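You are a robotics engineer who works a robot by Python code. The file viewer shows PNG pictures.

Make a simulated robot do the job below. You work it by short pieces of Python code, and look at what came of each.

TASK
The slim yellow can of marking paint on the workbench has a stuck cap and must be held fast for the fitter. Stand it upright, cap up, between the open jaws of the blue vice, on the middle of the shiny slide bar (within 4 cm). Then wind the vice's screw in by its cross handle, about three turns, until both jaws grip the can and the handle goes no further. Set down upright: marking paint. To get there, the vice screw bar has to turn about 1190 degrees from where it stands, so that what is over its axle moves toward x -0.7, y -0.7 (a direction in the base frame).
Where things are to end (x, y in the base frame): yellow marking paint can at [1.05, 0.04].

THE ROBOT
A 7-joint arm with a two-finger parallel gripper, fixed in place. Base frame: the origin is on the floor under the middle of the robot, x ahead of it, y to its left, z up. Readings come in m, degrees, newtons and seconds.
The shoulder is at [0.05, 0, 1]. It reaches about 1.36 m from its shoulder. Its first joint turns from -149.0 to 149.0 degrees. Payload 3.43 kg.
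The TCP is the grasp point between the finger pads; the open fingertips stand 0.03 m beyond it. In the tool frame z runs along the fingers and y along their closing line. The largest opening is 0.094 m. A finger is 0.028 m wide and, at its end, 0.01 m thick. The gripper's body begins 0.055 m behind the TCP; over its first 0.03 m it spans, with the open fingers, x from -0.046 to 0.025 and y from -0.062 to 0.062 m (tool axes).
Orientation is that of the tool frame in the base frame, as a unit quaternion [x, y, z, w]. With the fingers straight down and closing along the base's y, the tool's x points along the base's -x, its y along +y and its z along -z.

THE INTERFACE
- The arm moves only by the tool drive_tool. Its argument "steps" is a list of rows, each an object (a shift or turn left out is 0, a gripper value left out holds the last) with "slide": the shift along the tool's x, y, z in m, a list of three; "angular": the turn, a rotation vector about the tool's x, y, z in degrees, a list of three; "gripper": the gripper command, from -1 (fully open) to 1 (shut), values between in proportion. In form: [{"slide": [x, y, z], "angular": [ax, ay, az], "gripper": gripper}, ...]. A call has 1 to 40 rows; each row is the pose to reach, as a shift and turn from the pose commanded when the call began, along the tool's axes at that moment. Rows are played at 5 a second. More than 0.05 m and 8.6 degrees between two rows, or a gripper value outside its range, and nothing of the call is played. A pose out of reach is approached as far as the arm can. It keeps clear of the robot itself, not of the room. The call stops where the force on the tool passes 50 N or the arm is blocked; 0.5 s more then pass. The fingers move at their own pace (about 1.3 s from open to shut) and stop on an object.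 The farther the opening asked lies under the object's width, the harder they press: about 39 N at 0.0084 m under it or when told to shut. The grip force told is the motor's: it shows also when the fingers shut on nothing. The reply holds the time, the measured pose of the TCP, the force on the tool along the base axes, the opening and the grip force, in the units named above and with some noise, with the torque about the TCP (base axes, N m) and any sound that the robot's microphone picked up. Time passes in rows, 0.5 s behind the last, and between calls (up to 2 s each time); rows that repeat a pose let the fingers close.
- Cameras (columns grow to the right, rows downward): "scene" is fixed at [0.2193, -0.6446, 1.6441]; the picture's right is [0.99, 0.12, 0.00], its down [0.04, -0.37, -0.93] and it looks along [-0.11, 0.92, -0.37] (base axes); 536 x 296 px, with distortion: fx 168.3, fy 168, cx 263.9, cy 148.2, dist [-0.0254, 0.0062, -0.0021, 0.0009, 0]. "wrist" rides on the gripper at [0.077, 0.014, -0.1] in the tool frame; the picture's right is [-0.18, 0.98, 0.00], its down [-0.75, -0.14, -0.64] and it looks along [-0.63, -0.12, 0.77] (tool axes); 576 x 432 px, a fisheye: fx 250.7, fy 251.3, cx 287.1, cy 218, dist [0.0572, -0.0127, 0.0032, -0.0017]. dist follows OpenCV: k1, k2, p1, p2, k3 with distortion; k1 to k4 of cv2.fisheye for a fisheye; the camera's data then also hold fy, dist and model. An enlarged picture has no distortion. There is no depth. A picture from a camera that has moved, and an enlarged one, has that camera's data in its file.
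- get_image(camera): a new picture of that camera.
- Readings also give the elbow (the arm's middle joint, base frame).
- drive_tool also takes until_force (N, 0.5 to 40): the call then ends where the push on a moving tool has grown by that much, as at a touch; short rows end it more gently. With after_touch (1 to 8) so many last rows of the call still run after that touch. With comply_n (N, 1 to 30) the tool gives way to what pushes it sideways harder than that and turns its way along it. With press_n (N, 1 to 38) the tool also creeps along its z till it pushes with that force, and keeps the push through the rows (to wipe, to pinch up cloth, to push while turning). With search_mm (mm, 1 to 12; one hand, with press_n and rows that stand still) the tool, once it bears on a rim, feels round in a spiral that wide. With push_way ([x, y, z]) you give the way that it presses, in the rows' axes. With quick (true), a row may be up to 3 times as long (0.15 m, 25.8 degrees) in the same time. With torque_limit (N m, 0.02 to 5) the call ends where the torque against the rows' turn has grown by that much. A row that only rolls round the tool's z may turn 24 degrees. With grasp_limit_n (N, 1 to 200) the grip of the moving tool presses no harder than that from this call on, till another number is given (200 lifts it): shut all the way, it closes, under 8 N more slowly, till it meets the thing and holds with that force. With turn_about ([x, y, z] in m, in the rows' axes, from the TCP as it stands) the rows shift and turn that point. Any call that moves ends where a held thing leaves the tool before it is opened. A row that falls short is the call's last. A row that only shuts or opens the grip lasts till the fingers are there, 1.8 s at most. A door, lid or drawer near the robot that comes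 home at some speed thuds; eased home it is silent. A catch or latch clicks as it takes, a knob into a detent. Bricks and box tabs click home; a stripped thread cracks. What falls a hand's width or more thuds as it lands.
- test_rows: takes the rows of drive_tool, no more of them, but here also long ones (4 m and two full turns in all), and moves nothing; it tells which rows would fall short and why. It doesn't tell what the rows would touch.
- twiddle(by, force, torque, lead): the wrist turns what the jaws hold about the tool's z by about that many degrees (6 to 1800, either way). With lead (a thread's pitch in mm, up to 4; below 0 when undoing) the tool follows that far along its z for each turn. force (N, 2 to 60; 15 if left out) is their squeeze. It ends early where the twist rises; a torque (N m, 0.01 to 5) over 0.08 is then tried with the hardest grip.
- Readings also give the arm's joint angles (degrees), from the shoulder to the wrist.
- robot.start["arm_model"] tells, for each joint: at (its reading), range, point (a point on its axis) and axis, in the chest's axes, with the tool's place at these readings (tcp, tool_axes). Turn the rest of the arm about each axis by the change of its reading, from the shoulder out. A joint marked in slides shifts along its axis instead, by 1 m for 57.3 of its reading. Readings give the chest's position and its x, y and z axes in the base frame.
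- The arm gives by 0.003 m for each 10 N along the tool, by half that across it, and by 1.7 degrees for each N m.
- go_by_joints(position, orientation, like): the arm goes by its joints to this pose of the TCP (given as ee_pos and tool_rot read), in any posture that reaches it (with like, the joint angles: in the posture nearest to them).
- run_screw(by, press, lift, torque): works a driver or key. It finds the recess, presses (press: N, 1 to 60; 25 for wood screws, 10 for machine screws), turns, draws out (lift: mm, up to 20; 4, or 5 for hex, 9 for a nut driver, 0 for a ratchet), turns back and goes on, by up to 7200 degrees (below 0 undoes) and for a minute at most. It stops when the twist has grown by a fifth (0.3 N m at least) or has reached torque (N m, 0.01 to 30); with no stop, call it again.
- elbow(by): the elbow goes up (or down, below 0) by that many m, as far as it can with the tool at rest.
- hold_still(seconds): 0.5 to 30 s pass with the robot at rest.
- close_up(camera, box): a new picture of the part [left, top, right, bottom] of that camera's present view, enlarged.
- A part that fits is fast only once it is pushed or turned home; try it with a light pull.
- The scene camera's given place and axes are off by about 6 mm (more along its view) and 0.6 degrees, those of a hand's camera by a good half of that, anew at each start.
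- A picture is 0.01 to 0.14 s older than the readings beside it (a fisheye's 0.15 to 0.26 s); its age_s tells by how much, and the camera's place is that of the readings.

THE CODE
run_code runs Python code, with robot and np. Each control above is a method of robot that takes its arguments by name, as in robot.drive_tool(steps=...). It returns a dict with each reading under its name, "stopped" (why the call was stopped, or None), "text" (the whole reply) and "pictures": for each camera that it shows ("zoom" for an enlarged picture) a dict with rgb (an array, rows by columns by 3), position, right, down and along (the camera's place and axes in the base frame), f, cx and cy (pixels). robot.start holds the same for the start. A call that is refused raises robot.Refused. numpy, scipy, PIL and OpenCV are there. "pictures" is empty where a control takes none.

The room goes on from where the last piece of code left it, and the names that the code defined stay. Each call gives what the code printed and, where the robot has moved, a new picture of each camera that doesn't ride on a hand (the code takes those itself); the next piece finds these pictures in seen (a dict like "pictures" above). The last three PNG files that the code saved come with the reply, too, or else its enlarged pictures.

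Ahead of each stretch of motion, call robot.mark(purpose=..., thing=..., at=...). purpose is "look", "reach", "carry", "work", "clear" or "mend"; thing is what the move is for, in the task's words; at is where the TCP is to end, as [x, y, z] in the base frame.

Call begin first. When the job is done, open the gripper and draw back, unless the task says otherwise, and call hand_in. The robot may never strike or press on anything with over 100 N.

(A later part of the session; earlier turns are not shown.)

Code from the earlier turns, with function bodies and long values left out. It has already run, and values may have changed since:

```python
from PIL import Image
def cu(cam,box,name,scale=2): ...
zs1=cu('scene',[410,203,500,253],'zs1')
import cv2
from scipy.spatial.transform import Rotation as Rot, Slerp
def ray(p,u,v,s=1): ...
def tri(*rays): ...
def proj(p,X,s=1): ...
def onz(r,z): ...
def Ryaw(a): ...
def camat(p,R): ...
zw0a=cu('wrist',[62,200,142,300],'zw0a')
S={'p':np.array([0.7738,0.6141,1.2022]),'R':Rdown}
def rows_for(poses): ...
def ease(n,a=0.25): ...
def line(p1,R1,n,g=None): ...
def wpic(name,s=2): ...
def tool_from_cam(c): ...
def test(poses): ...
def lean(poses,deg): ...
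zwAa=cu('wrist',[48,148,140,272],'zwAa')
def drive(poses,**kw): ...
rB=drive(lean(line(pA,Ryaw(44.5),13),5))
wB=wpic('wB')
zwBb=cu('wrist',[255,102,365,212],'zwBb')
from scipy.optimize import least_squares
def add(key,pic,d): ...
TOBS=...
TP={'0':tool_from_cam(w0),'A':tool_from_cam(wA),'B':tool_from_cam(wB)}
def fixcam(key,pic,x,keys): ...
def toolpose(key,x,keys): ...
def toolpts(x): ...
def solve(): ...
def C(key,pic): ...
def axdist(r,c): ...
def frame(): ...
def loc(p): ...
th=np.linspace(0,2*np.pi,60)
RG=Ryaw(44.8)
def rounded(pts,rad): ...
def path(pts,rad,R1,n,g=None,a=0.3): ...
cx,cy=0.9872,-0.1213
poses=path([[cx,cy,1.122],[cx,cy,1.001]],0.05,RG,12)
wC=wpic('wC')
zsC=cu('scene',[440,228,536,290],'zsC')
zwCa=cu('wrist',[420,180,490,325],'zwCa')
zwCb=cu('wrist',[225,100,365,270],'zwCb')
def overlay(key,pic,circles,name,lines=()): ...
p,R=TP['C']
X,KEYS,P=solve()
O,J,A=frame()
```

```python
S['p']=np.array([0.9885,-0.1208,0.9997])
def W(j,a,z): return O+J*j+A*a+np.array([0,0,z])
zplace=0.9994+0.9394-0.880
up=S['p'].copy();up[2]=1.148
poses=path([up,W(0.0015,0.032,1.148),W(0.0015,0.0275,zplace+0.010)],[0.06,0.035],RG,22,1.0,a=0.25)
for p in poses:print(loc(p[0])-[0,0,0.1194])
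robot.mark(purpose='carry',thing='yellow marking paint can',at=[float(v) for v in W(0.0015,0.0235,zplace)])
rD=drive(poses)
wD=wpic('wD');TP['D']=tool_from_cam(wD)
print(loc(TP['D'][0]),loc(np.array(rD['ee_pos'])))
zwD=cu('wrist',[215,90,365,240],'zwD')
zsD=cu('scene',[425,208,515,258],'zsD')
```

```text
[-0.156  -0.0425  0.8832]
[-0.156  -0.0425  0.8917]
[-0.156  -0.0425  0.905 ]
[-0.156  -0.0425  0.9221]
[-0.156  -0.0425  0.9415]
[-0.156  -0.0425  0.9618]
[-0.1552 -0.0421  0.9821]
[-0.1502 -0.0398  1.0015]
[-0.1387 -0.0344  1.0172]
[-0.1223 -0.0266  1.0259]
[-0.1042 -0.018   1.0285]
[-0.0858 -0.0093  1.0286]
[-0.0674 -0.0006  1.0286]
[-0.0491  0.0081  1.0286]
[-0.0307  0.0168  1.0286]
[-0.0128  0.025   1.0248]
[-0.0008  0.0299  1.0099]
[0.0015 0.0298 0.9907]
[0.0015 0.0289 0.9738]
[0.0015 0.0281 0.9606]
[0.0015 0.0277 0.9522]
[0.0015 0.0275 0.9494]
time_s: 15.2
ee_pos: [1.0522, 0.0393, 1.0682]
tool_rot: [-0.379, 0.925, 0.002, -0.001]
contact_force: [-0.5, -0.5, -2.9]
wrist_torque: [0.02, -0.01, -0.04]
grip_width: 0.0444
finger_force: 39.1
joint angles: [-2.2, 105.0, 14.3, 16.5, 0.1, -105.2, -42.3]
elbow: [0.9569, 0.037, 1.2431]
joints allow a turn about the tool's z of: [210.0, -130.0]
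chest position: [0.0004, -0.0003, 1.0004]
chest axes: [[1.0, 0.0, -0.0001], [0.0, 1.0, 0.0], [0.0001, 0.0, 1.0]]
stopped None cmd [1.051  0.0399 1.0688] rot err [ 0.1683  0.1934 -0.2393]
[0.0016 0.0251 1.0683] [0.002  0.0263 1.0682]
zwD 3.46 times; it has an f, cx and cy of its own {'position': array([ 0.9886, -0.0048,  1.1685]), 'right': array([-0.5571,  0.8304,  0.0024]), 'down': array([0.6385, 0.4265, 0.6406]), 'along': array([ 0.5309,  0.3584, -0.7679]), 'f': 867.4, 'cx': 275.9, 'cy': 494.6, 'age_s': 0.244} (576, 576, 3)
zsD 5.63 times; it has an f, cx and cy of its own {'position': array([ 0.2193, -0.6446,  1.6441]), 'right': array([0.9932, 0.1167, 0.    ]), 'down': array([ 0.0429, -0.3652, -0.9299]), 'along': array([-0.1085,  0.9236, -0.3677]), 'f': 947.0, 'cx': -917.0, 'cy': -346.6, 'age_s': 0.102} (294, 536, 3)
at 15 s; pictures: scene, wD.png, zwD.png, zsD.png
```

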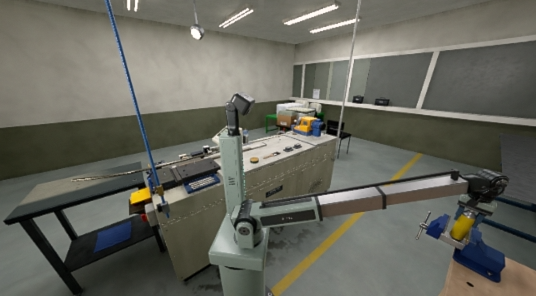

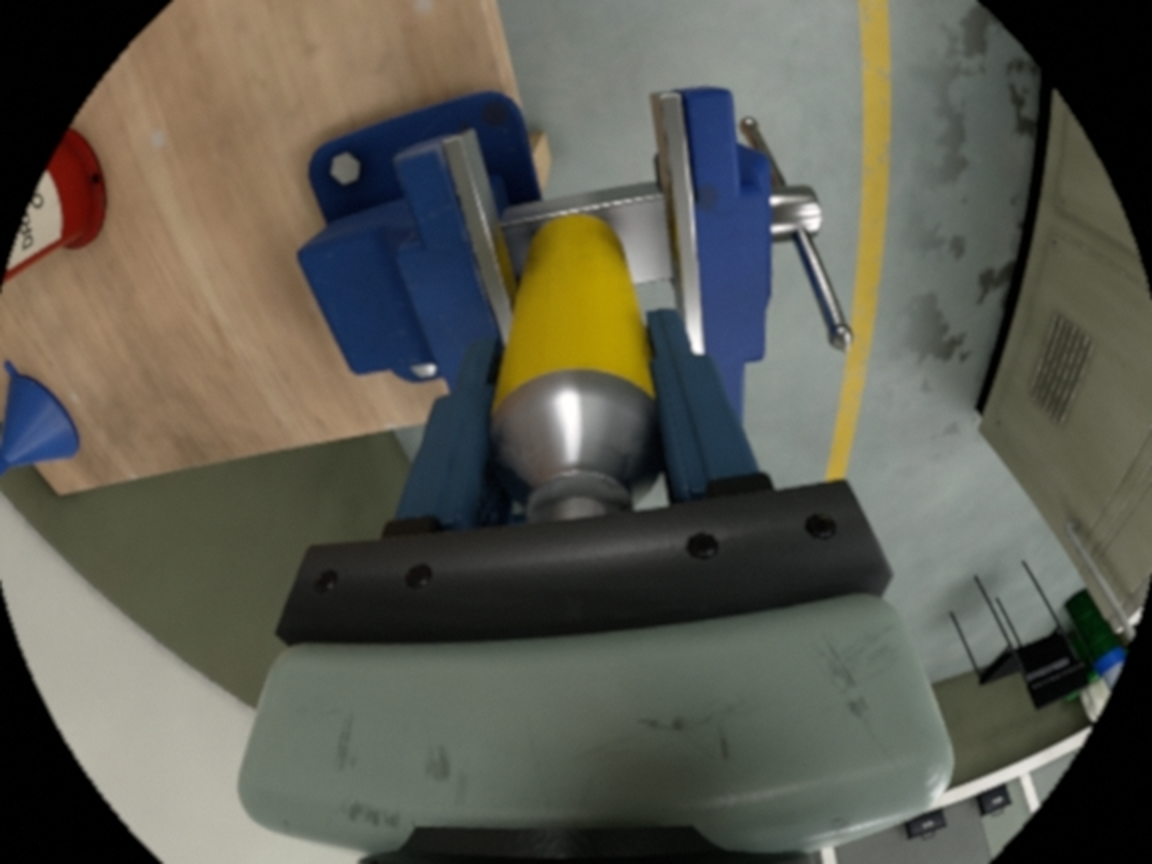

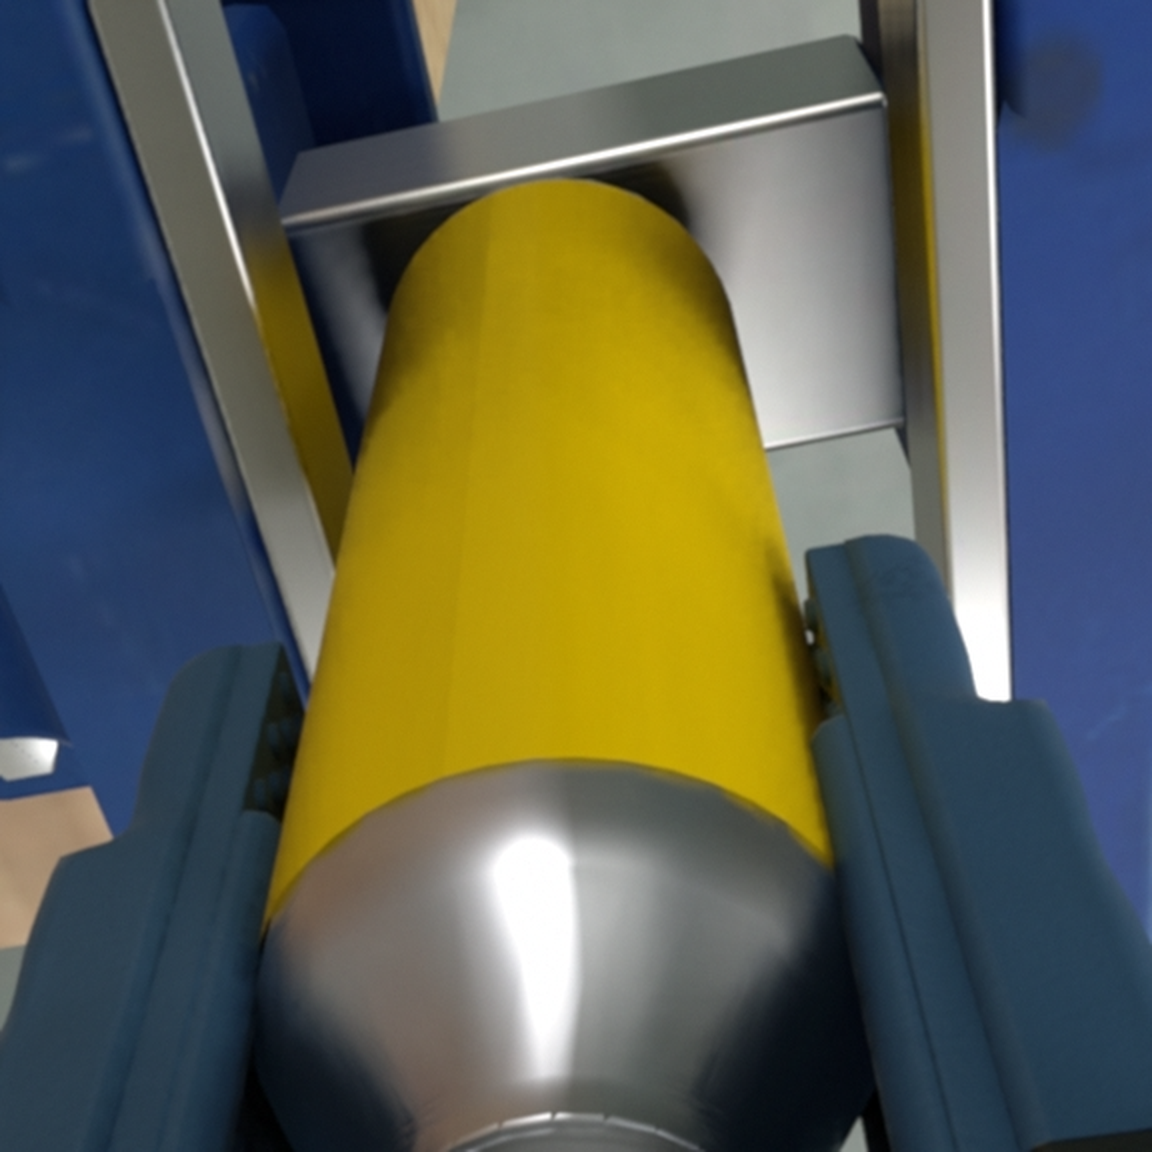

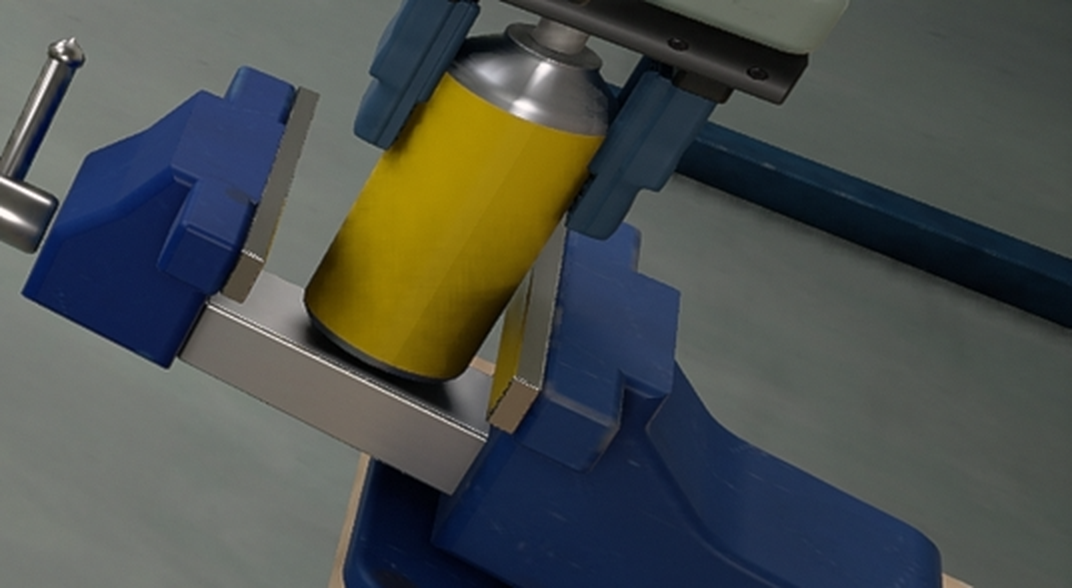

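```python
c=C('D',zwD)
for uv in [(168,5),(252,300),(335,570),(920,20),(948,590)]: print('jaw',loc(onz(ray(c,*uv,2),1.002)))
for uv in [(284,223),(883,98),(770,448),(902,424)]: print('slide',loc(onz(ray(c,*uv,2),0.9394)))
def fitcirc(c,uvs,z):
    q=np.array([loc(onz(ray(c,*uv,2),z))[:2] for uv in uvs])
    s=least_squares(lambda m:np.linalg.norm(q-m,axis=1)-0.0225,[0,0.026]);return s.x,s.fun
print(fitcirc(c,[(275,905),(350,828),(450,777),(570,758),(700,783),(780,825),(830,866)],1.010+0.0689))
print(fitcirc(c,[(393,295),(430,238),(500,190),(560,179),(630,193),(690,232),(728,292)],0.884+0.0689))
for a in [0.024,0.026,0.028]:
    print(a,[round(axdist(ray(c,u,v,2),W(0,a,0)),4) for u,v in [(378,370),(290,790),(745,365),(815,780)]],[round(axdist(ray(C('S',zsD),u,v,2),W(0,a,0)),4) for u,v in [(372,170),(320,262),(560,222),(490,335)]])
```

```text
jaw [-0.0551  0.0014  1.002 ]
jaw [-0.0296  0.0009  1.002 ]
jaw [-0.0008  0.001   1.002 ]
jaw [-0.0412  0.0654  1.002 ]
jaw [0.0144 0.0651 1.002 ]
slide [-0.0196 -0.0064  0.9394]
slide [-0.0192  0.0698  0.9394]
slide [0.0224 0.0511 0.9394]
slide [0.0225 0.0694 0.9394]
(array([0.001, 0.025]), array([ 0.0001, -0.0001,  0.    ,  0.0002, -0.    , -0.0001,  0.0001]))
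(array([0.0006, 0.0257]), array([ 0.0002, -0.0001, -0.    , -0.    , -0.0001,  0.0001,  0.0001]))
0.024 [-0.0207, -0.0211, 0.024, 0.0219] [0.0236, 0.0234, -0.0222, -0.0225]
0.026 [-0.0225, -0.0228, 0.022, 0.0199] [0.0216, 0.0214, -0.0242, -0.0245]
0.028 [-0.0243, -0.0246, 0.02, 0.0179] [0.0196, 0.0194, -0.0262, -0.0265]
at 15 s; pictures: none, as the robot has not moved
```

```python
p0=S['p'].copy()
poses=[(p0-A*0.0012*min(1,d/0.007)+np.array([0,0,-d]),S['R'],1.0) for d in [0.003,0.0055,0.0075,0.009,0.010,0.011,0.012,0.013,0.014]]
rE=drive(poses,until_force=4)
print(loc(np.array(rE['ee_pos'])))
zwE=cu('wrist',[215,90,365,240],'zwE');TP['E']=tool_from_cam(zwE);print(loc(TP['E'][0]))
zsE=cu('scene',[425,208,515,258],'zsE')
```

```text
time_s: 16.8
ee_pos: [1.0522, 0.0373, 1.0608]
tool_rot: [-0.379, 0.925, 0.002, -0.001]
contact_force: [-0.3, -0.6, 0.0]
wrist_torque: [0.02, -0.02, 0.02]
grip_width: 0.0444
finger_force: 38.0
joint angles: [-2.1, 104.6, 14.3, 16.5, 0.1, -104.7, -42.4]
elbow: [0.9557, 0.0333, 1.2369]
joints allow a turn about the tool's z of: [210.0, -130.0]
chest position: [0.0003, -0.0003, 1.0004]
chest axes: [[1.0, 0.0, 0.0], [0.0, 1.0, 0.0], [0.0, 0.0, 1.0]]
stopped in row 5: the force on the tool changed by as much as was asked; the commanded pose now lies on the row's line, as far along as the tool got
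stopped stopped in row 5: the force on the tool changed by as much as was asked; the commanded pose now lies on the row's line, as far along as the tool got cmd [1.0518 0.039  1.0548] rot err [ 0.1683  0.1934 -0.2393]
[0.0006 0.0248 1.0608]
zwE 3.46 times; it has an f, cx and cy of its own {'position': array([ 0.9906, -0.0057,  1.1612]), 'right': array([-0.5579,  0.8299,  0.0021]), 'down': array([0.6372, 0.4268, 0.6417]), 'along': array([ 0.5316,  0.3594, -0.767 ]), 'f': 867.4, 'cx': 275.9, 'cy': 494.6, 'age_s': 0.23} (576, 576, 3)
[0.0026 0.0231 1.0611]
zsE 5.63 times; it has an f, cx and cy of its own {'position': array([ 0.2193, -0.6446,  1.6441]), 'right': array([0.9932, 0.1167, 0.    ]), 'down': array([ 0.0429, -0.3652, -0.9299]), 'along': array([-0.1085,  0.9236, -0.3677]), 'f': 947.0, 'cx': -917.0, 'cy': -346.6, 'age_s': 0.088} (294, 536, 3)
at 17 s; pictures: scene, zwE.png, zsE.png
```

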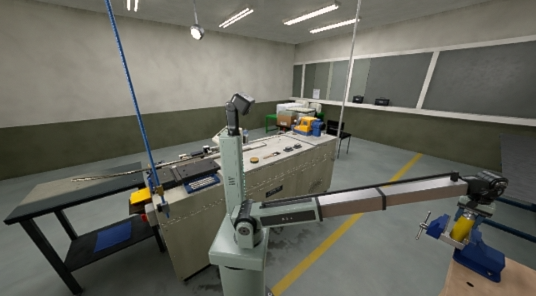

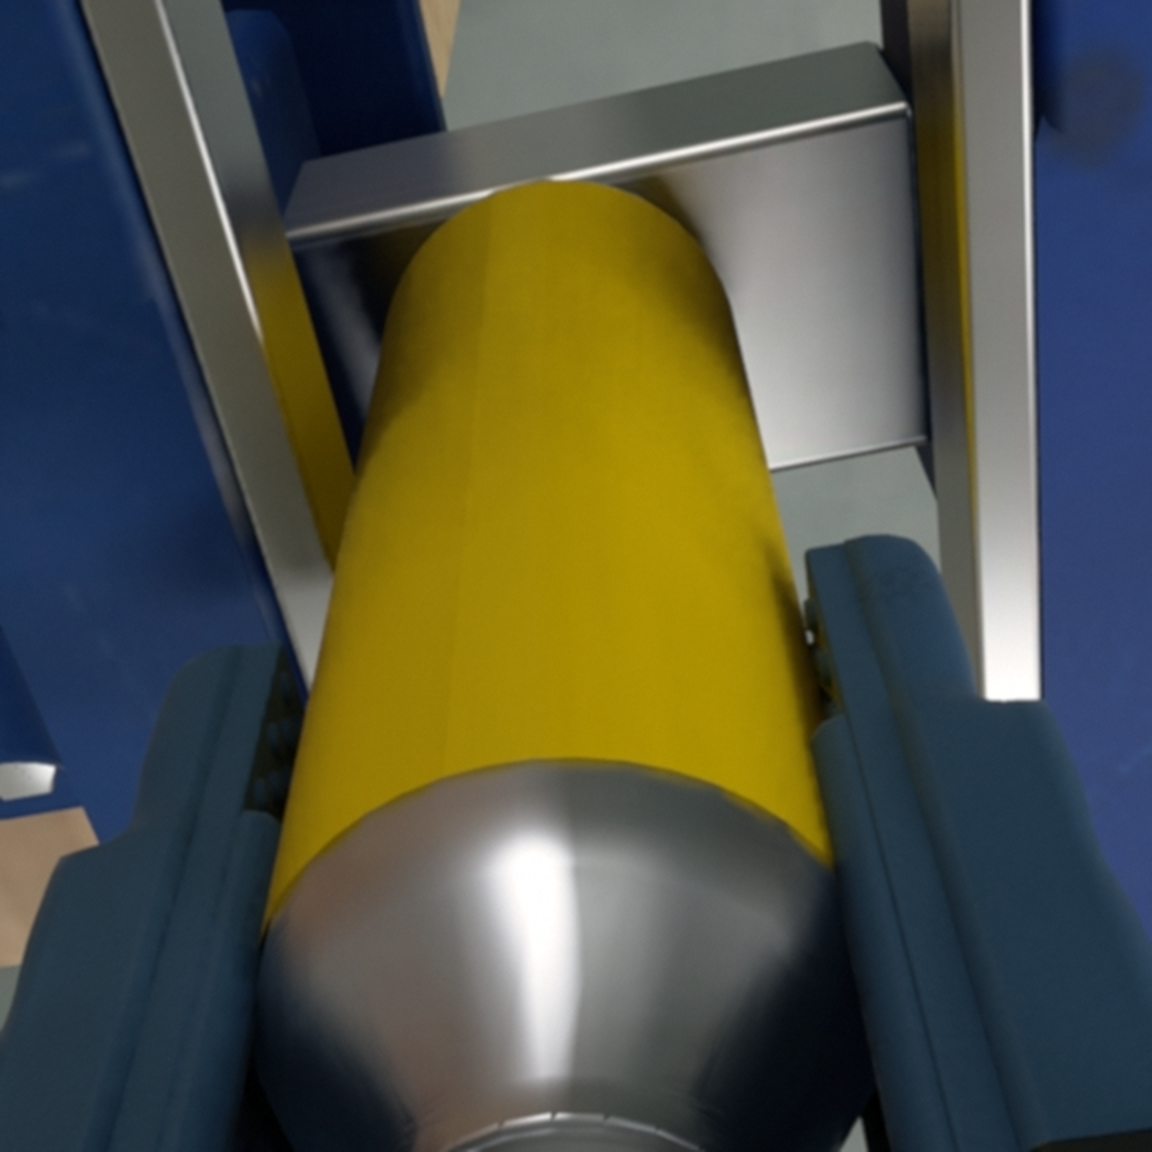

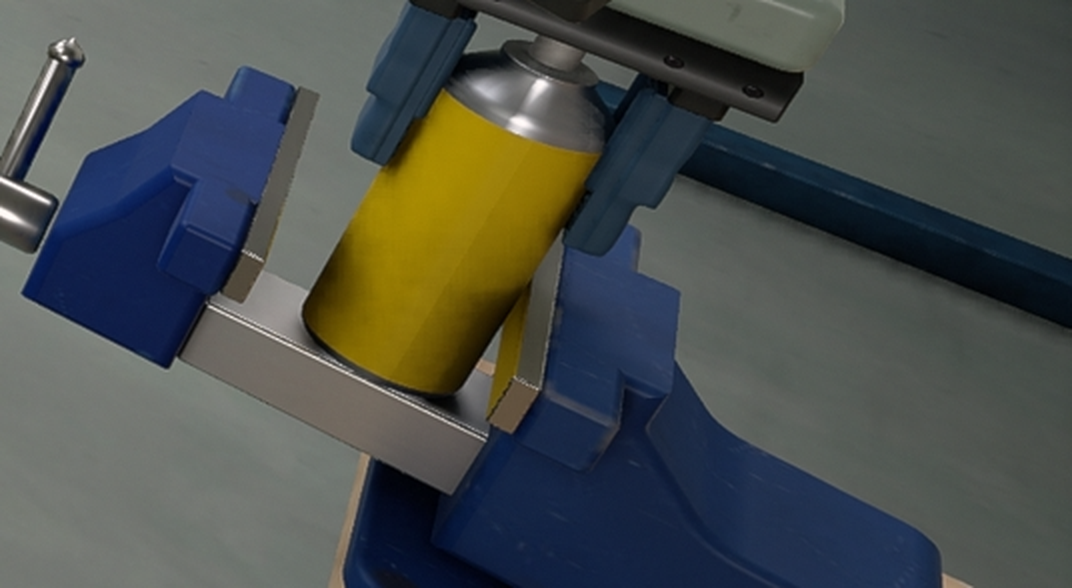

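```python
def onplane(r,p0,n):
    o,d=r;return o+d*((p0-o)@n)/(d@n)
c=C('B',zwBb)
Hc=(P['knobT']+P['knobB'])/2;print('hub',loc(Hc))
vd=Hc-c['position'];vd-=A*(vd@A);vd/=np.linalg.norm(vd)
for n,uv in dict(hub_in=(575,590),hub_out=(795,560),hub_s1=(680,460),hub_s2=(680,681),bar1=(645,440),bar2=(710,435),face=(566,590),k1=(749,1060),k2=(845,1058)).items(): print(n,loc(onplane(ray(c,*uv,2),Hc,vd)))
for n,rs in dict(botL=[('B',zwBb,515,308),('A',zwAa,762,317),('0',zw0a,627,315),('S',zs1,197,353)],topL=[('B',zwBb,540,425),('A',zwAa,660,392),('0',zw0a,530,415)],topR=[('B',zwBb,612,880),('S',zs1,262,214)]).items():
    Xp,e=tri(*[ray(C(k,p),u,v,2) for k,p,u,v in rs]);print(n,loc(Xp),e)
HZ=loc(Hc)[2];HA=loc(Hc)[1]
RH=Rot.from_matrix(np.stack([-J,[0,0,-1],-A],1))
RC=0.05;OVER=0.0105;PITCH=0.006
def crank(phi,turned): # phi: clockwise from up as the tool sees it
    f=np.radians(phi);return W(-RC*np.sin(f),HA-OVER+0.03-PITCH*turned/360,HZ+RC*np.cos(f))
S['p']=(np.array(rE['ee_pos'])+TP['E'][0])/2
S['R']=Rot.from_rotvec([0.16,0.1,-0.25],degrees=True)*RG
l0=loc(S['p']);pe=crank(-65,0);le=loc(pe);print(l0,le)
n=25
f,L=rounded([S['p'],W(l0[0]+0.004,l0[1],1.172),W(0.035,0.185,1.125),W(le[0],0.215,le[2]),pe],[0.04,0.08,0.035])
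sl=Slerp([0,1],Rot.concatenate([S['R'],RH]))
ss=ease(n,0.2);i0=6;i1=22
rr=np.r_[np.zeros(i0),ease(i1-i0,0.25),np.ones(n-i1)]
gopen=1-2*0.074/0.094
posesH=[(f(s),sl(min(1,r)),gopen if i<9 else 1.0) for i,(s,r) in enumerate(zip(ss,rr))]
def boxpts(xr,yr,zr,k=6): return np.array(np.meshgrid(np.linspace(*xr,k),np.linspace(*yr,k),np.linspace(*zr,2*k))).reshape(3,-1).T
def clear(p,R,w,phi=-30,ha=None):
    ha=HA if ha is None else ha
    T=np.vstack([boxpts((-.014,.014),(s*w/2,s*(w/2+.01)),(0,.03)) for s in(1,-1)]+[boxpts((-.014,.014),(s*w/2,s*(w/2+.018)),(-.055,0.005)) for s in(1,-1)]+[boxpts((-.046,.025),(-.062,.062),(-.085,-.055),10)])
    Q=p+R.apply(T)-O;Q=np.stack([Q@J,Q@A,Q[:,2]],1)
    rr_=np.hypot(Q[:,0],Q[:,1]-0.0235)
    can=min(np.hypot(np.maximum(rr_-.0225,0),np.maximum(Q[:,2]-1.085,0)).min(),np.hypot(np.maximum(rr_-.012,0),np.maximum(Q[:,2]-1.107,0)).min())
    jaw=np.linalg.norm(np.maximum(np.abs(Q-[0,0.0,0.95])-[0.072,0.12,0.052],0),axis=1).min()
    u=np.array([-np.sin(np.radians(phi)),0,np.cos(np.radians(phi))]);d=Q-[0,ha,HZ];t=np.clip(d@u,-.08,.08)
    bar=(np.linalg.norm(d-t[:,None]*u,axis=1)-.005).min()
    return np.array([can,jaw,bar])
for i,(p,R,g) in enumerate(posesH): print(i,loc(p),round(rr[i]*90),clear(p,R,0.074),clear(p,R,0))
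print(test(posesH)['text'])
print(test([posesH[i] for i in (6,10,14,18,24)]+[(crank(-65+a,a),RH) for a in range(36,1261,36)])['text'])
```

```text
hub [-0.0001  0.1377  0.9236]
hub_in [-0.0005  0.1196  0.9233]
hub_out [0.0008 0.1502 0.924 ]
hub_s1 [-0.0135  0.1365  0.9167]
hub_s2 [0.0128 0.1322 0.9301]
bar1 [-0.0166  0.1322  0.9152]
bar2 [-0.0158  0.141   0.9156]
face [-0.0007  0.1184  0.9232]
k1 [0.0622 0.1343 0.9551]
k2 [0.064 0.148 0.956]
botL [-0.0359  0.118   0.9094] [0.0006, 0.0002, 0.0005, 0.0006]
topL [-0.0354  0.118   0.9465] [0.0004, 0.0006, 0.0003]
topR [0.0318 0.1185 0.9483] [0.0, 0.0]
[0.0016 0.024  1.061 ] [0.0453 0.1572 0.9447]
0 [0.0017 0.024  1.0645] 0 [0.0124 0.0323 0.0773] [0.     0.0324 0.1094]
1 [0.0021 0.024  1.0745] 0 [0.0139 0.0423 0.0827] [0.     0.0424 0.1133]
2 [0.0026 0.024  1.09  ] 0 [0.0139 0.0578 0.0926] [0.     0.058  0.1208]
3 [0.0033 0.024  1.1096] 0 [0.0139 0.0774 0.1068] [0.     0.0775 0.1321]
4 [0.0041 0.024  1.1312] 0 [0.0213 0.0991 0.1242] [0.     0.0992 0.1466]
5 [0.0056 0.028  1.1526] 0 [0.0257 0.1204 0.1407] [0.0156 0.1206 0.1599]
6 [0.0094 0.0456 1.1633] 1 [0.0273 0.1303 0.1427] [0.0265 0.1311 0.1587]
7 [0.0134 0.0668 1.1595] 5 [0.0258 0.1235 0.1309] [0.0301 0.1267 0.1456]
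8 [0.0172 0.0876 1.1534] 11 [0.0253 0.1135 0.1181] [0.0414 0.1201 0.1325]
9 [0.021  0.1084 1.1473] 18 [0.0326 0.1055 0.1071] [0.0567 0.1137 0.1213]
10 [0.0248 0.1288 1.14  ] 24 [0.0465 0.0994 0.0977] [0.0697 0.1066 0.1113]
11 [0.0284 0.1478 1.1295] 31 [0.0618 0.0935 0.0884] [0.0824 0.0989 0.1009]
12 [0.0317 0.1646 1.1158] 38 [0.0743 0.0871 0.0787] [0.0946 0.0906 0.0896]
13 [0.0346 0.1784 1.0989] 45 [0.0841 0.0804 0.0688] [0.1058 0.0817 0.0772]
14 [0.0369 0.1887 1.0796] 52 [0.0933 0.0742 0.0586] [0.1148 0.0724 0.064 ]
15 [0.0387 0.1955 1.0588] 59 [0.1019 0.0697 0.0496] [0.1208 0.064  0.0511]
16 [0.04   0.1996 1.0372] 66 [0.1095 0.0675 0.0448] [0.1245 0.057  0.04  ]
17 [0.0413 0.2032 1.0155] 73 [0.1172 0.059  0.043 ] [0.1281 0.0535 0.0343]
18 [0.0425 0.2068 0.9938] 79 [0.1253 0.0553 0.0406] [0.1321 0.0555 0.0331]
19 [0.0437 0.21   0.9721] 85 [0.1328 0.057  0.0364] [0.1361 0.0593 0.0366]
20 [0.0449 0.2037 0.9521] 89 [0.1298 0.0526 0.0301] [0.1306 0.0534 0.0316]
21 [0.0453 0.1859 0.945 ] 90 [0.1136 0.0359 0.0132] [0.1136 0.0359 0.0165]
22 [0.0453 0.1705 0.9447] 90 [ 0.0986  0.0205 -0.0022] [0.0986 0.0205 0.0069]
23 [0.0453 0.1606 0.9447] 90 [ 0.0891  0.0106 -0.004 ] [0.0891 0.0106 0.0066]
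24 [0.0453 0.1572 0.9447] 90 [ 0.0859  0.0072 -0.0046] [0.0859 0.0072 0.0066]
every row is in reach
every row is in reach
at 17 s; pictures: scene
```

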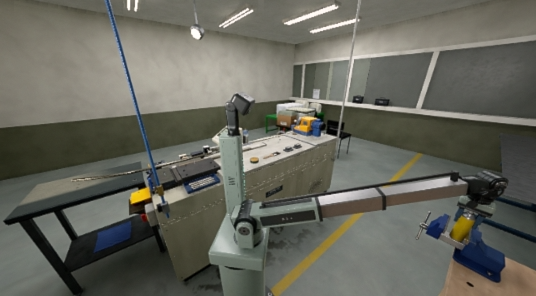

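```python
robot.mark(purpose='clear',thing='yellow marking paint can',at=[float(v) for v in S['p']])
rF=drive([(S['p'],S['R'],gopen)])
zwF=cu('wrist',[215,90,365,240],'zwF');TP['F']=tool_from_cam(zwF);print(loc(TP['F'][0]),loc(np.array(rF['ee_pos'])))
zsF=cu('scene',[425,208,515,258],'zsF')
```

```text
time_s: 17.7
ee_pos: [1.0522, 0.0373, 1.0608]
tool_rot: [-0.379, 0.925, 0.002, -0.001]
contact_force: [1.3, -0.6, 0.4]
mean force: [-0.26, 0.09, -0.17]
wrist_torque: [0.01, -0.03, -0.02]
grip_width: 0.0736
finger_force: 0.0
joint angles: [-2.1, 104.6, 14.3, 16.5, 0.1, -104.7, -42.4]
elbow: [0.9557, 0.0333, 1.2369]
joints allow a turn about the tool's z of: [210.0, -130.0]
chest position: [0.0003, -0.0003, 1.0004]
chest axes: [[1.0, 0.0, 0.0], [0.0, 1.0, 0.0], [0.0, 0.0, 1.0]]
stopped None cmd [1.0535 0.0374 1.061 ] rot err [0.0085 0.0933 0.0109]
zwF 3.46 times; it has an f, cx and cy of its own {'position': array([ 0.9906, -0.0057,  1.1613]), 'right': array([-0.5579,  0.8299,  0.0021]), 'down': array([0.6373, 0.4268, 0.6417]), 'along': array([ 0.5316,  0.3594, -0.767 ]), 'f': 867.4, 'cx': 275.9, 'cy': 494.6, 'age_s': 0.25} (576, 576, 3)
[0.0026 0.0231 1.0612] [0.0006 0.0248 1.0608]
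zsF 5.63 times; it has an f, cx and cy of its own {'position': array([ 0.2193, -0.6446,  1.6441]), 'right': array([0.9932, 0.1167, 0.    ]), 'down': array([ 0.0429, -0.3652, -0.9299]), 'along': array([-0.1085,  0.9236, -0.3677]), 'f': 947.0, 'cx': -917.0, 'cy': -346.6, 'age_s': 0.108} (294, 536, 3)
at 18 s; pictures: scene, zwF.png, zsF.png
```

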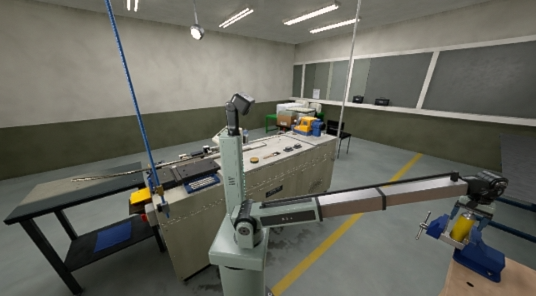

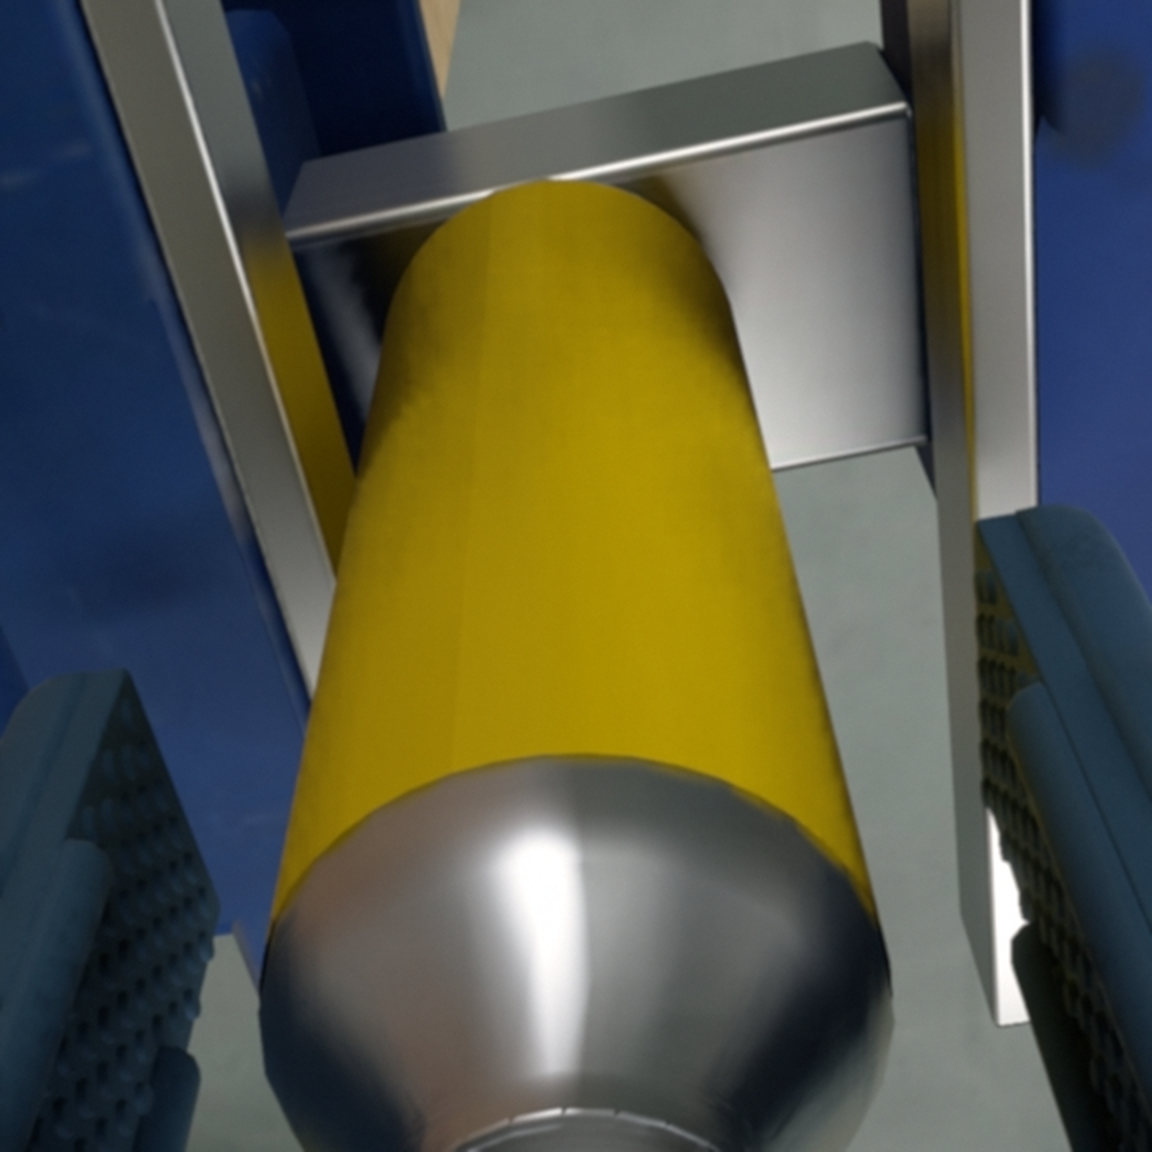

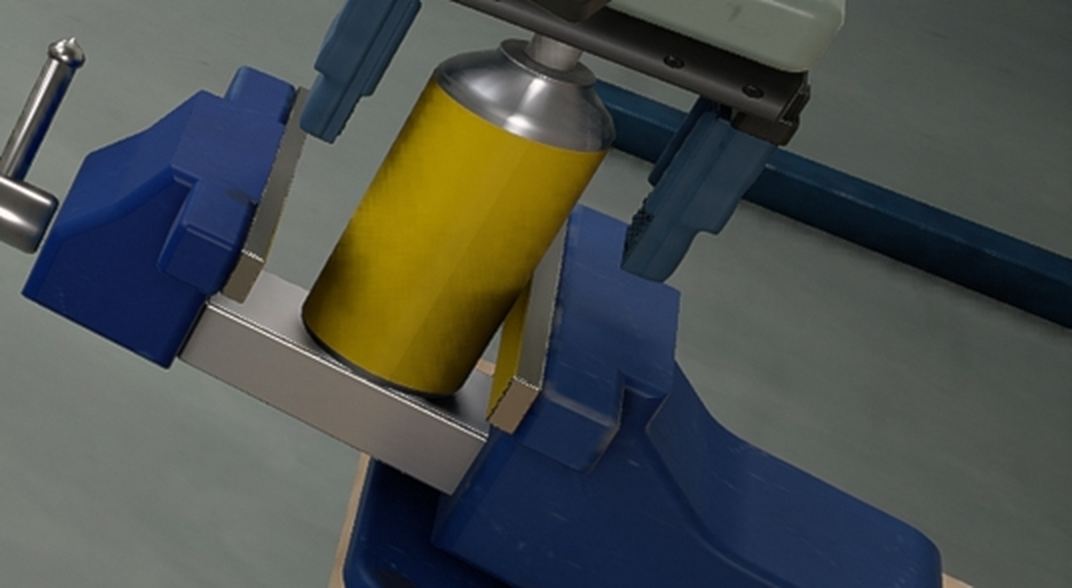

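```python
pe=crank(-69,0);le=loc(pe)
f,L=rounded([S['p'],W(l0[0]+0.004,l0[1],1.172),W(0.035,0.185,1.125),W(le[0],0.212,le[2]),pe],[0.04,0.08,0.035])
posesH=[(f(s),sl(min(1,r)),gopen if i<8 else 1.0) for i,(s,r) in enumerate(zip(ss,rr))]
robot.mark(purpose='reach',thing="vice's cross handle",at=[float(v) for v in pe])
rH=drive(posesH)
wH=wpic('wH');TP['H']=tool_from_cam(wH)
print(le,loc(TP['H'][0]),loc(np.array(rH['ee_pos'])),(TP['H'][1]*RH.inv()).as_rotvec(degrees=True))
zwH=cu('wrist',[180,50,400,240],'zwH')
zsH=cu('scene',[395,202,485,252],'zsH')
```

```text
time_s: 23.2
ee_pos: [0.9905, 0.1639, 0.9422]
tool_rot: [0.271, -0.653, 0.653, -0.27]
contact_force: [0.0, -0.6, -0.5]
wrist_torque: [-0.02, 0.0, 0.04]
grip_width: 0.0001
finger_force: 26.6
joint angles: [-20.9, 86.1, 9.2, 11.2, -91.8, -66.0, 4.2]
elbow: [0.7566, 0.2681, 0.9488]
joints allow a turn about the tool's z of: [160.0, -170.0]
chest position: [0.0003, -0.0003, 1.0004]
chest axes: [[1.0, 0.0, 0.0], [0.0, 1.0, 0.0], [0.0, 0.0, 1.0]]
stopped None cmd [0.9917 0.1638 0.9415] rot err [-0.0309  0.075   0.2252]
[0.0467 0.1572 0.9415] [0.0472 0.1588 0.9415] [0.0459 0.1582 0.9422] [-0.0921 -0.0879  0.1455]
zwH 2.13 times; it has an f, cx and cy of its own {'position': array([0.8664, 0.1822, 0.927 ]), 'right': array([ 0.1303,  0.1288, -0.9831]), 'down': array([0.0794, 0.987 , 0.1399]), 'along': array([ 0.9883, -0.0963,  0.1184]), 'f': 534.7, 'cx': 279.2, 'cy': 483.2, 'age_s': 0.257} (576, 576, 3)
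zsH 5.58 times; it has an f, cx and cy of its own {'position': array([ 0.2193, -0.6446,  1.6441]), 'right': array([0.9932, 0.1167, 0.    ]), 'down': array([ 0.0429, -0.3652, -0.9299]), 'along': array([-0.1085,  0.9236, -0.3677]), 'f': 939.4, 'cx': -736.2, 'cy': -307.2, 'age_s': 0.082} (294, 536, 3)
at 23 s; pictures: scene, wH.png, zwH.png, zsH.png
```

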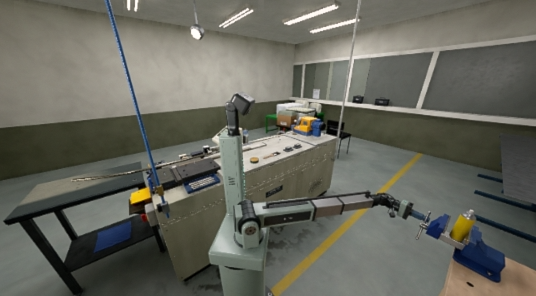

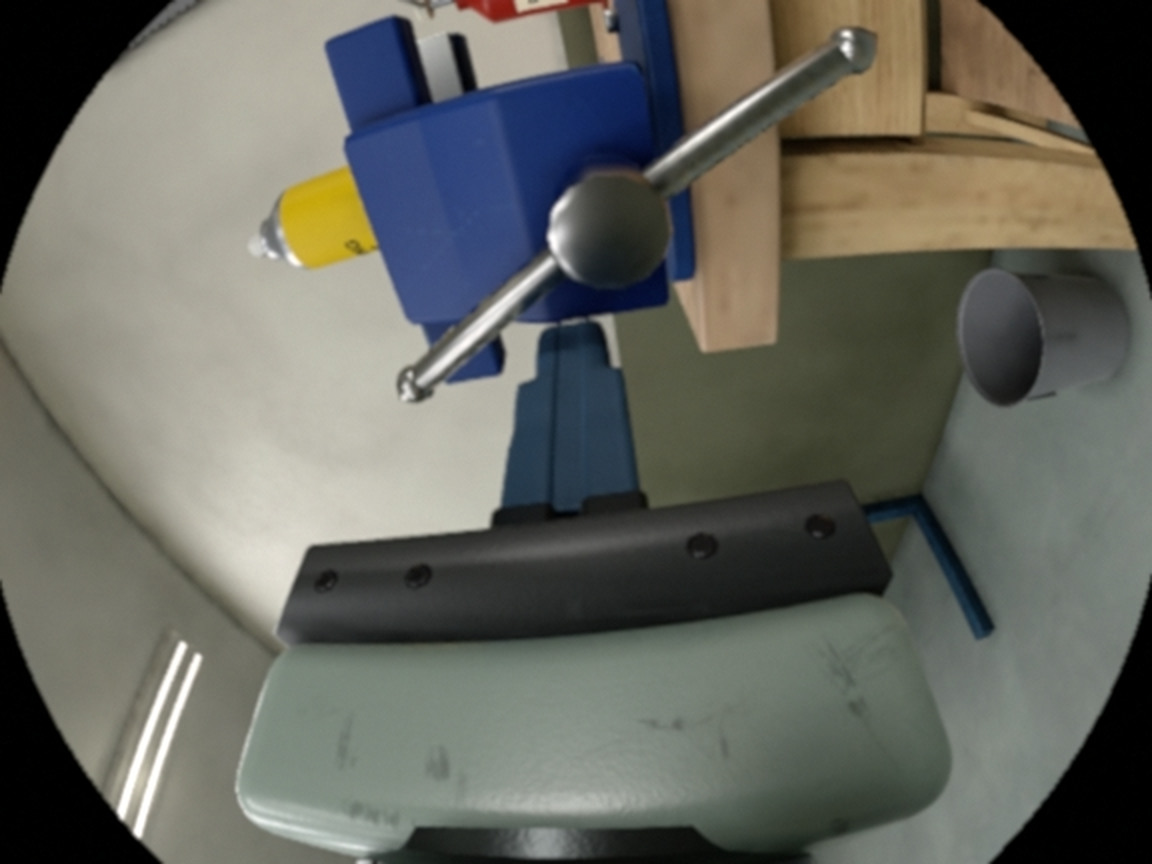

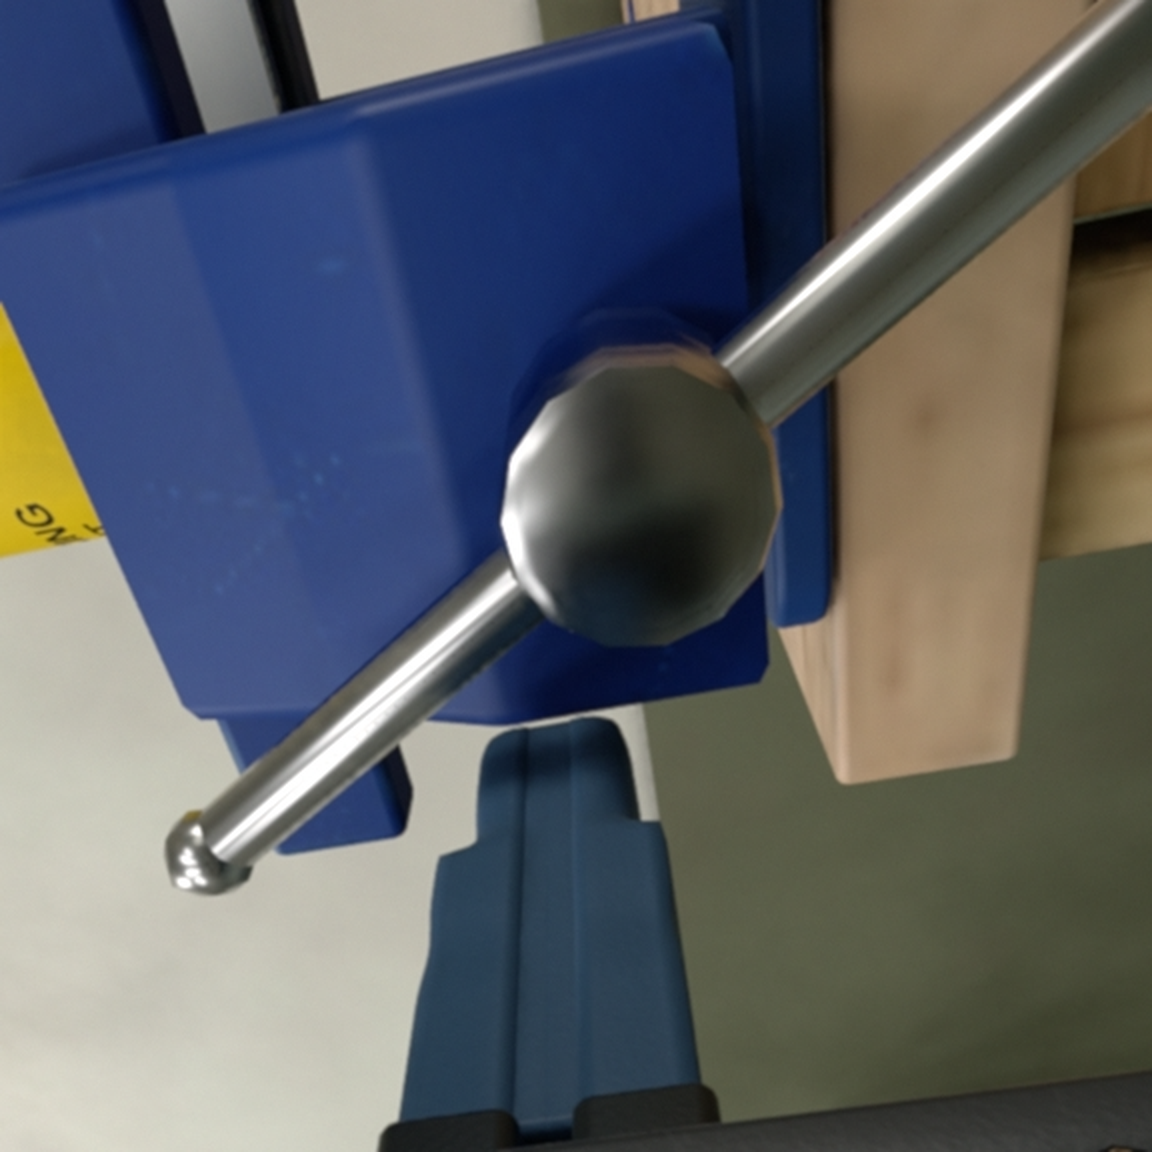

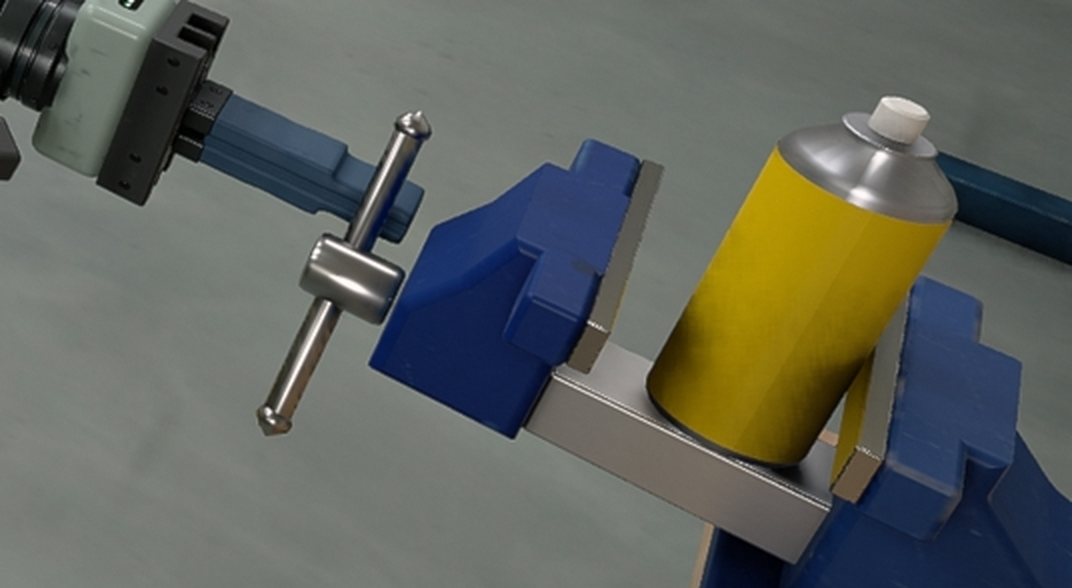

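```python
add('H',zwH,dict(knobT=(208,854)))
add('H',wH,dict(knobB=(853,50)))
TOBS.append(('H',zsH,'s',[(124,184),(136,158),(161,90),(173,62),None,None,None,None]))
X,KEYS,P=solve()
Hc=(P['knobT']+P['knobB'])/2;print('hub',loc(Hc), loc(onplane(ray(C('H',zwH),642,505,2),W(0,0.1502,0),A)))
assert np.linalg.norm(loc(Hc)-[0,HA,HZ])<0.003
HZ=loc(Hc)[2];HA=loc(Hc)[1];OVER=0.0115
S['p']=(S['p']+np.array(rH['ee_pos'])+TP['H'][0])/3
def ck(phi): return crank(phi,max(0,phi+52))
robot.mark(purpose='work',thing="vice's cross handle",at=[float(v) for v in ck(1140)])
r1=drive([(ck(a),RH,1.0) for a in np.arange(-64,-28,5)],until_force=20)
print(loc(np.array(r1['ee_pos'])),loc(ck(-29)))
zs=cu('scene',[395,202,485,252],'zs_1');w1=wpic('w1',1)
```

```text
rms 0.7818043168205288 max 3.770771544769551 101
wrist [ 0.0066  0.     -0.0043] [-0.0233 -0.6454  0.2987] scene [-0.0004  0.0079 -0.0083] [-0.3611  0.1003  0.4123] tool [ 0.0237 -0.062   0.0394  0.0216  0.0135  0.0298]
bolt [ 1.0888 -0.091   0.8975] [0.0009 0.0006 0.0011]
cap [ 0.9868 -0.1205  1.0462] [0.0006 0.0005 0.0006]
fbL [ 1.0193 -0.0299  0.9809] [0.0005 0.0005 0.0006]
fbR [1.1195 0.0701 0.9813] [0.0006 0.0006 0.0007]
ftL [ 1.019  -0.0298  1.0035] [0.0005 0.0005 0.0006]
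ftR [1.1201 0.0701 1.0039] [0.0006 0.0005 0.0006]
hole [ 0.9008 -0.2232  0.8769] [0.002  0.0078 0.0044]
knobB [0.9462 0.0919 0.8598] [0.0006 0.0005 0.0005]
knobT [0.999  0.1446 0.9903] [0.0005 0.0005 0.0005]
mtL [0.9734 0.0156 1.0029] [0.0005 0.0004 0.0005]
mtR [1.0745 0.1165 1.0031] [0.0005 0.0005 0.0006]
noz [ 0.9904 -0.1154  1.0423] [0.0006 0.0006 0.0006]
slB [ 1.0611 -0.0008  0.9087] [0.0009 0.0006 0.0014]
slT [ 1.0605 -0.0004  0.9405] [0.0009 0.0006 0.0013]
spot [ 1.1277 -0.2301  0.8831] [0.001  0.0012 0.0012]
stb [ 1.022  -0.0318  0.8942] [0.0006 0.0005 0.0007]
stm [0.9907 0.0491 1.0039] [0.0005 0.0005 0.0006]
tipT [1.0018 0.1476 0.9976] [0.0005 0.0005 0.0005]
hub [0.001  0.1384 0.925 ] [-0.0004  0.1502  0.9245]
time_s: 25.2
ee_pos: [0.9759, 0.1474, 0.9691]
tool_rot: [0.271, -0.653, 0.653, -0.27]
contact_force: [1.2, 0.9, 0.1]
wrist_torque: [0.0, 0.0, 0.04]
grip_width: 0.0001
finger_force: 27.4
joint angles: [-20.3, 87.9, 8.6, 10.6, -91.0, -65.3, 2.3]
elbow: [0.7395, 0.2536, 0.9741]
joints allow a turn about the tool's z of: [170.0, -170.0]
chest position: [0.0004, -0.0003, 1.0004]
chest axes: [[1.0, 0.0, -0.0001], [0.0, 1.0, 0.0], [0.0001, 0.0, 1.0]]
stopped None cmd [0.9763 0.1474 0.9687] rot err [-0.0309  0.075   0.2252]
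[0.0239 0.1567 0.9691] [0.0242 0.1565 0.9687]
zs_1 5.58 times; it has an f, cx and cy of its own {'position': array([ 0.2193, -0.6446,  1.6441]), 'right': array([0.9932, 0.1167, 0.    ]), 'down': array([ 0.0429, -0.3652, -0.9299]), 'along': array([-0.1085,  0.9236, -0.3677]), 'f': 939.4, 'cx': -736.2, 'cy': -307.2, 'age_s': 0.093} (294, 536, 3)
at 25 s; pictures: scene, zs_1.png, w1.png
```

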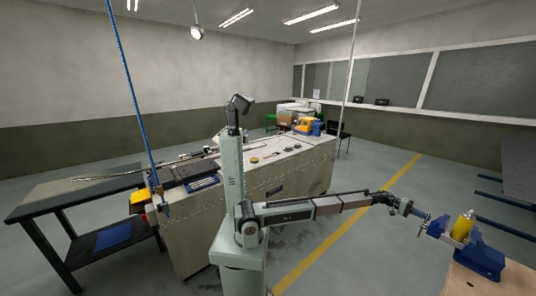

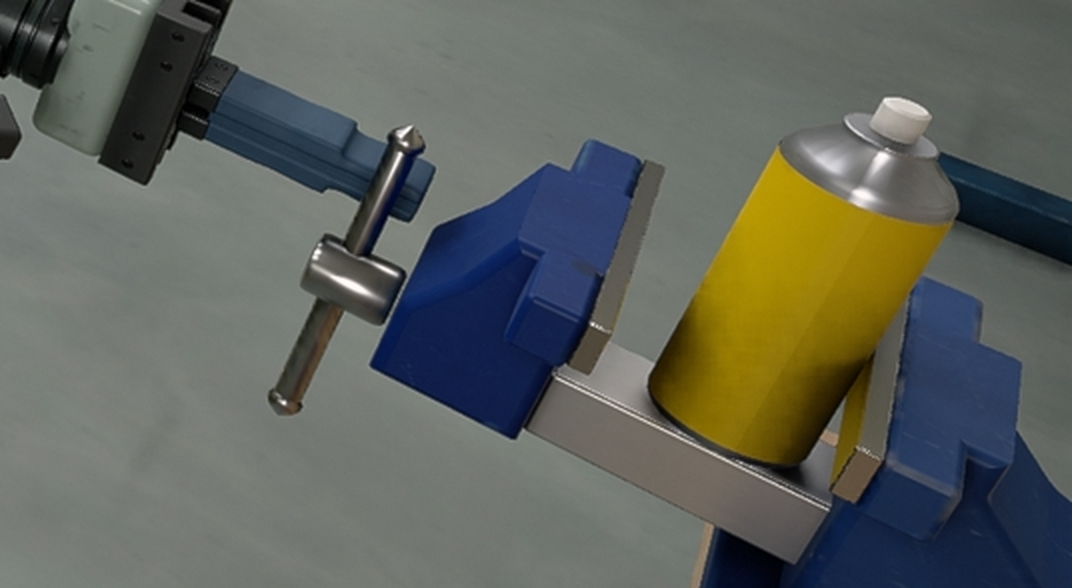

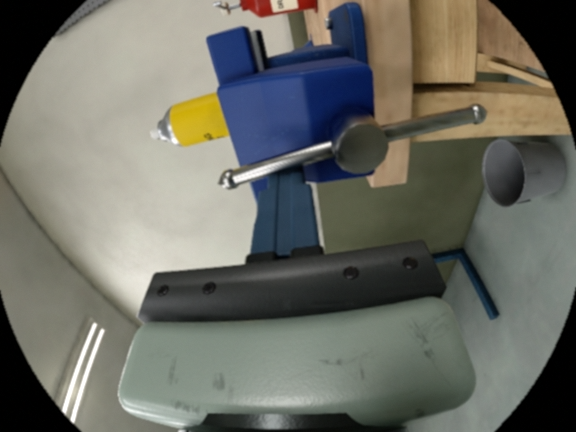

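```python
def wind(a0,a1,n,a=0.15,**kw):
    return drive([(ck(a0+(a1-a0)*s),RH,1.0) for s in ease(n,a)],**kw)
r2=wind(-29,301,18)
print(loc(np.array(r2['ee_pos'])),loc(ck(301)))
zs_2=cu('scene',[395,202,485,252],'zs_2');w2=wpic('w2',2)
```

```text
time_s: 29.2
ee_pos: [0.9931, 0.157, 0.9508]
tool_rot: [-0.271, 0.654, -0.653, 0.271]
contact_force: [0.3, 0.8, -0.8]
wrist_torque: [0.04, 0.01, -0.01]
grip_width: 0.0001
finger_force: 26.8
joint angles: [-20.4, 86.7, 9.3, 11.1, -91.4, -65.5, 3.5]
elbow: [0.7557, 0.2622, 0.9574]
joints allow a turn about the tool's z of: [160.0, -170.0]
chest position: [0.0003, -0.0003, 1.0004]
chest axes: [[1.0, 0.0, 0.0], [0.0, 1.0, 0.0], [0.0, 0.0, 1.0]]
stopped None cmd [0.9934 0.1566 0.9508] rot err [0.0749 0.0308 0.269 ]
[0.0429 0.1514 0.9508] [0.0429 0.151  0.9508]
zs_2 5.58 times; it has an f, cx and cy of its own {'position': array([ 0.2193, -0.6446,  1.6441]), 'right': array([0.9932, 0.1167, 0.    ]), 'down': array([ 0.0429, -0.3652, -0.9299]), 'along': array([-0.1085,  0.9236, -0.3677]), 'f': 939.4, 'cx': -736.2, 'cy': -307.2, 'age_s': 0.104} (294, 536, 3)
at 29 s; pictures: scene, zs_2.png, w2.png
```

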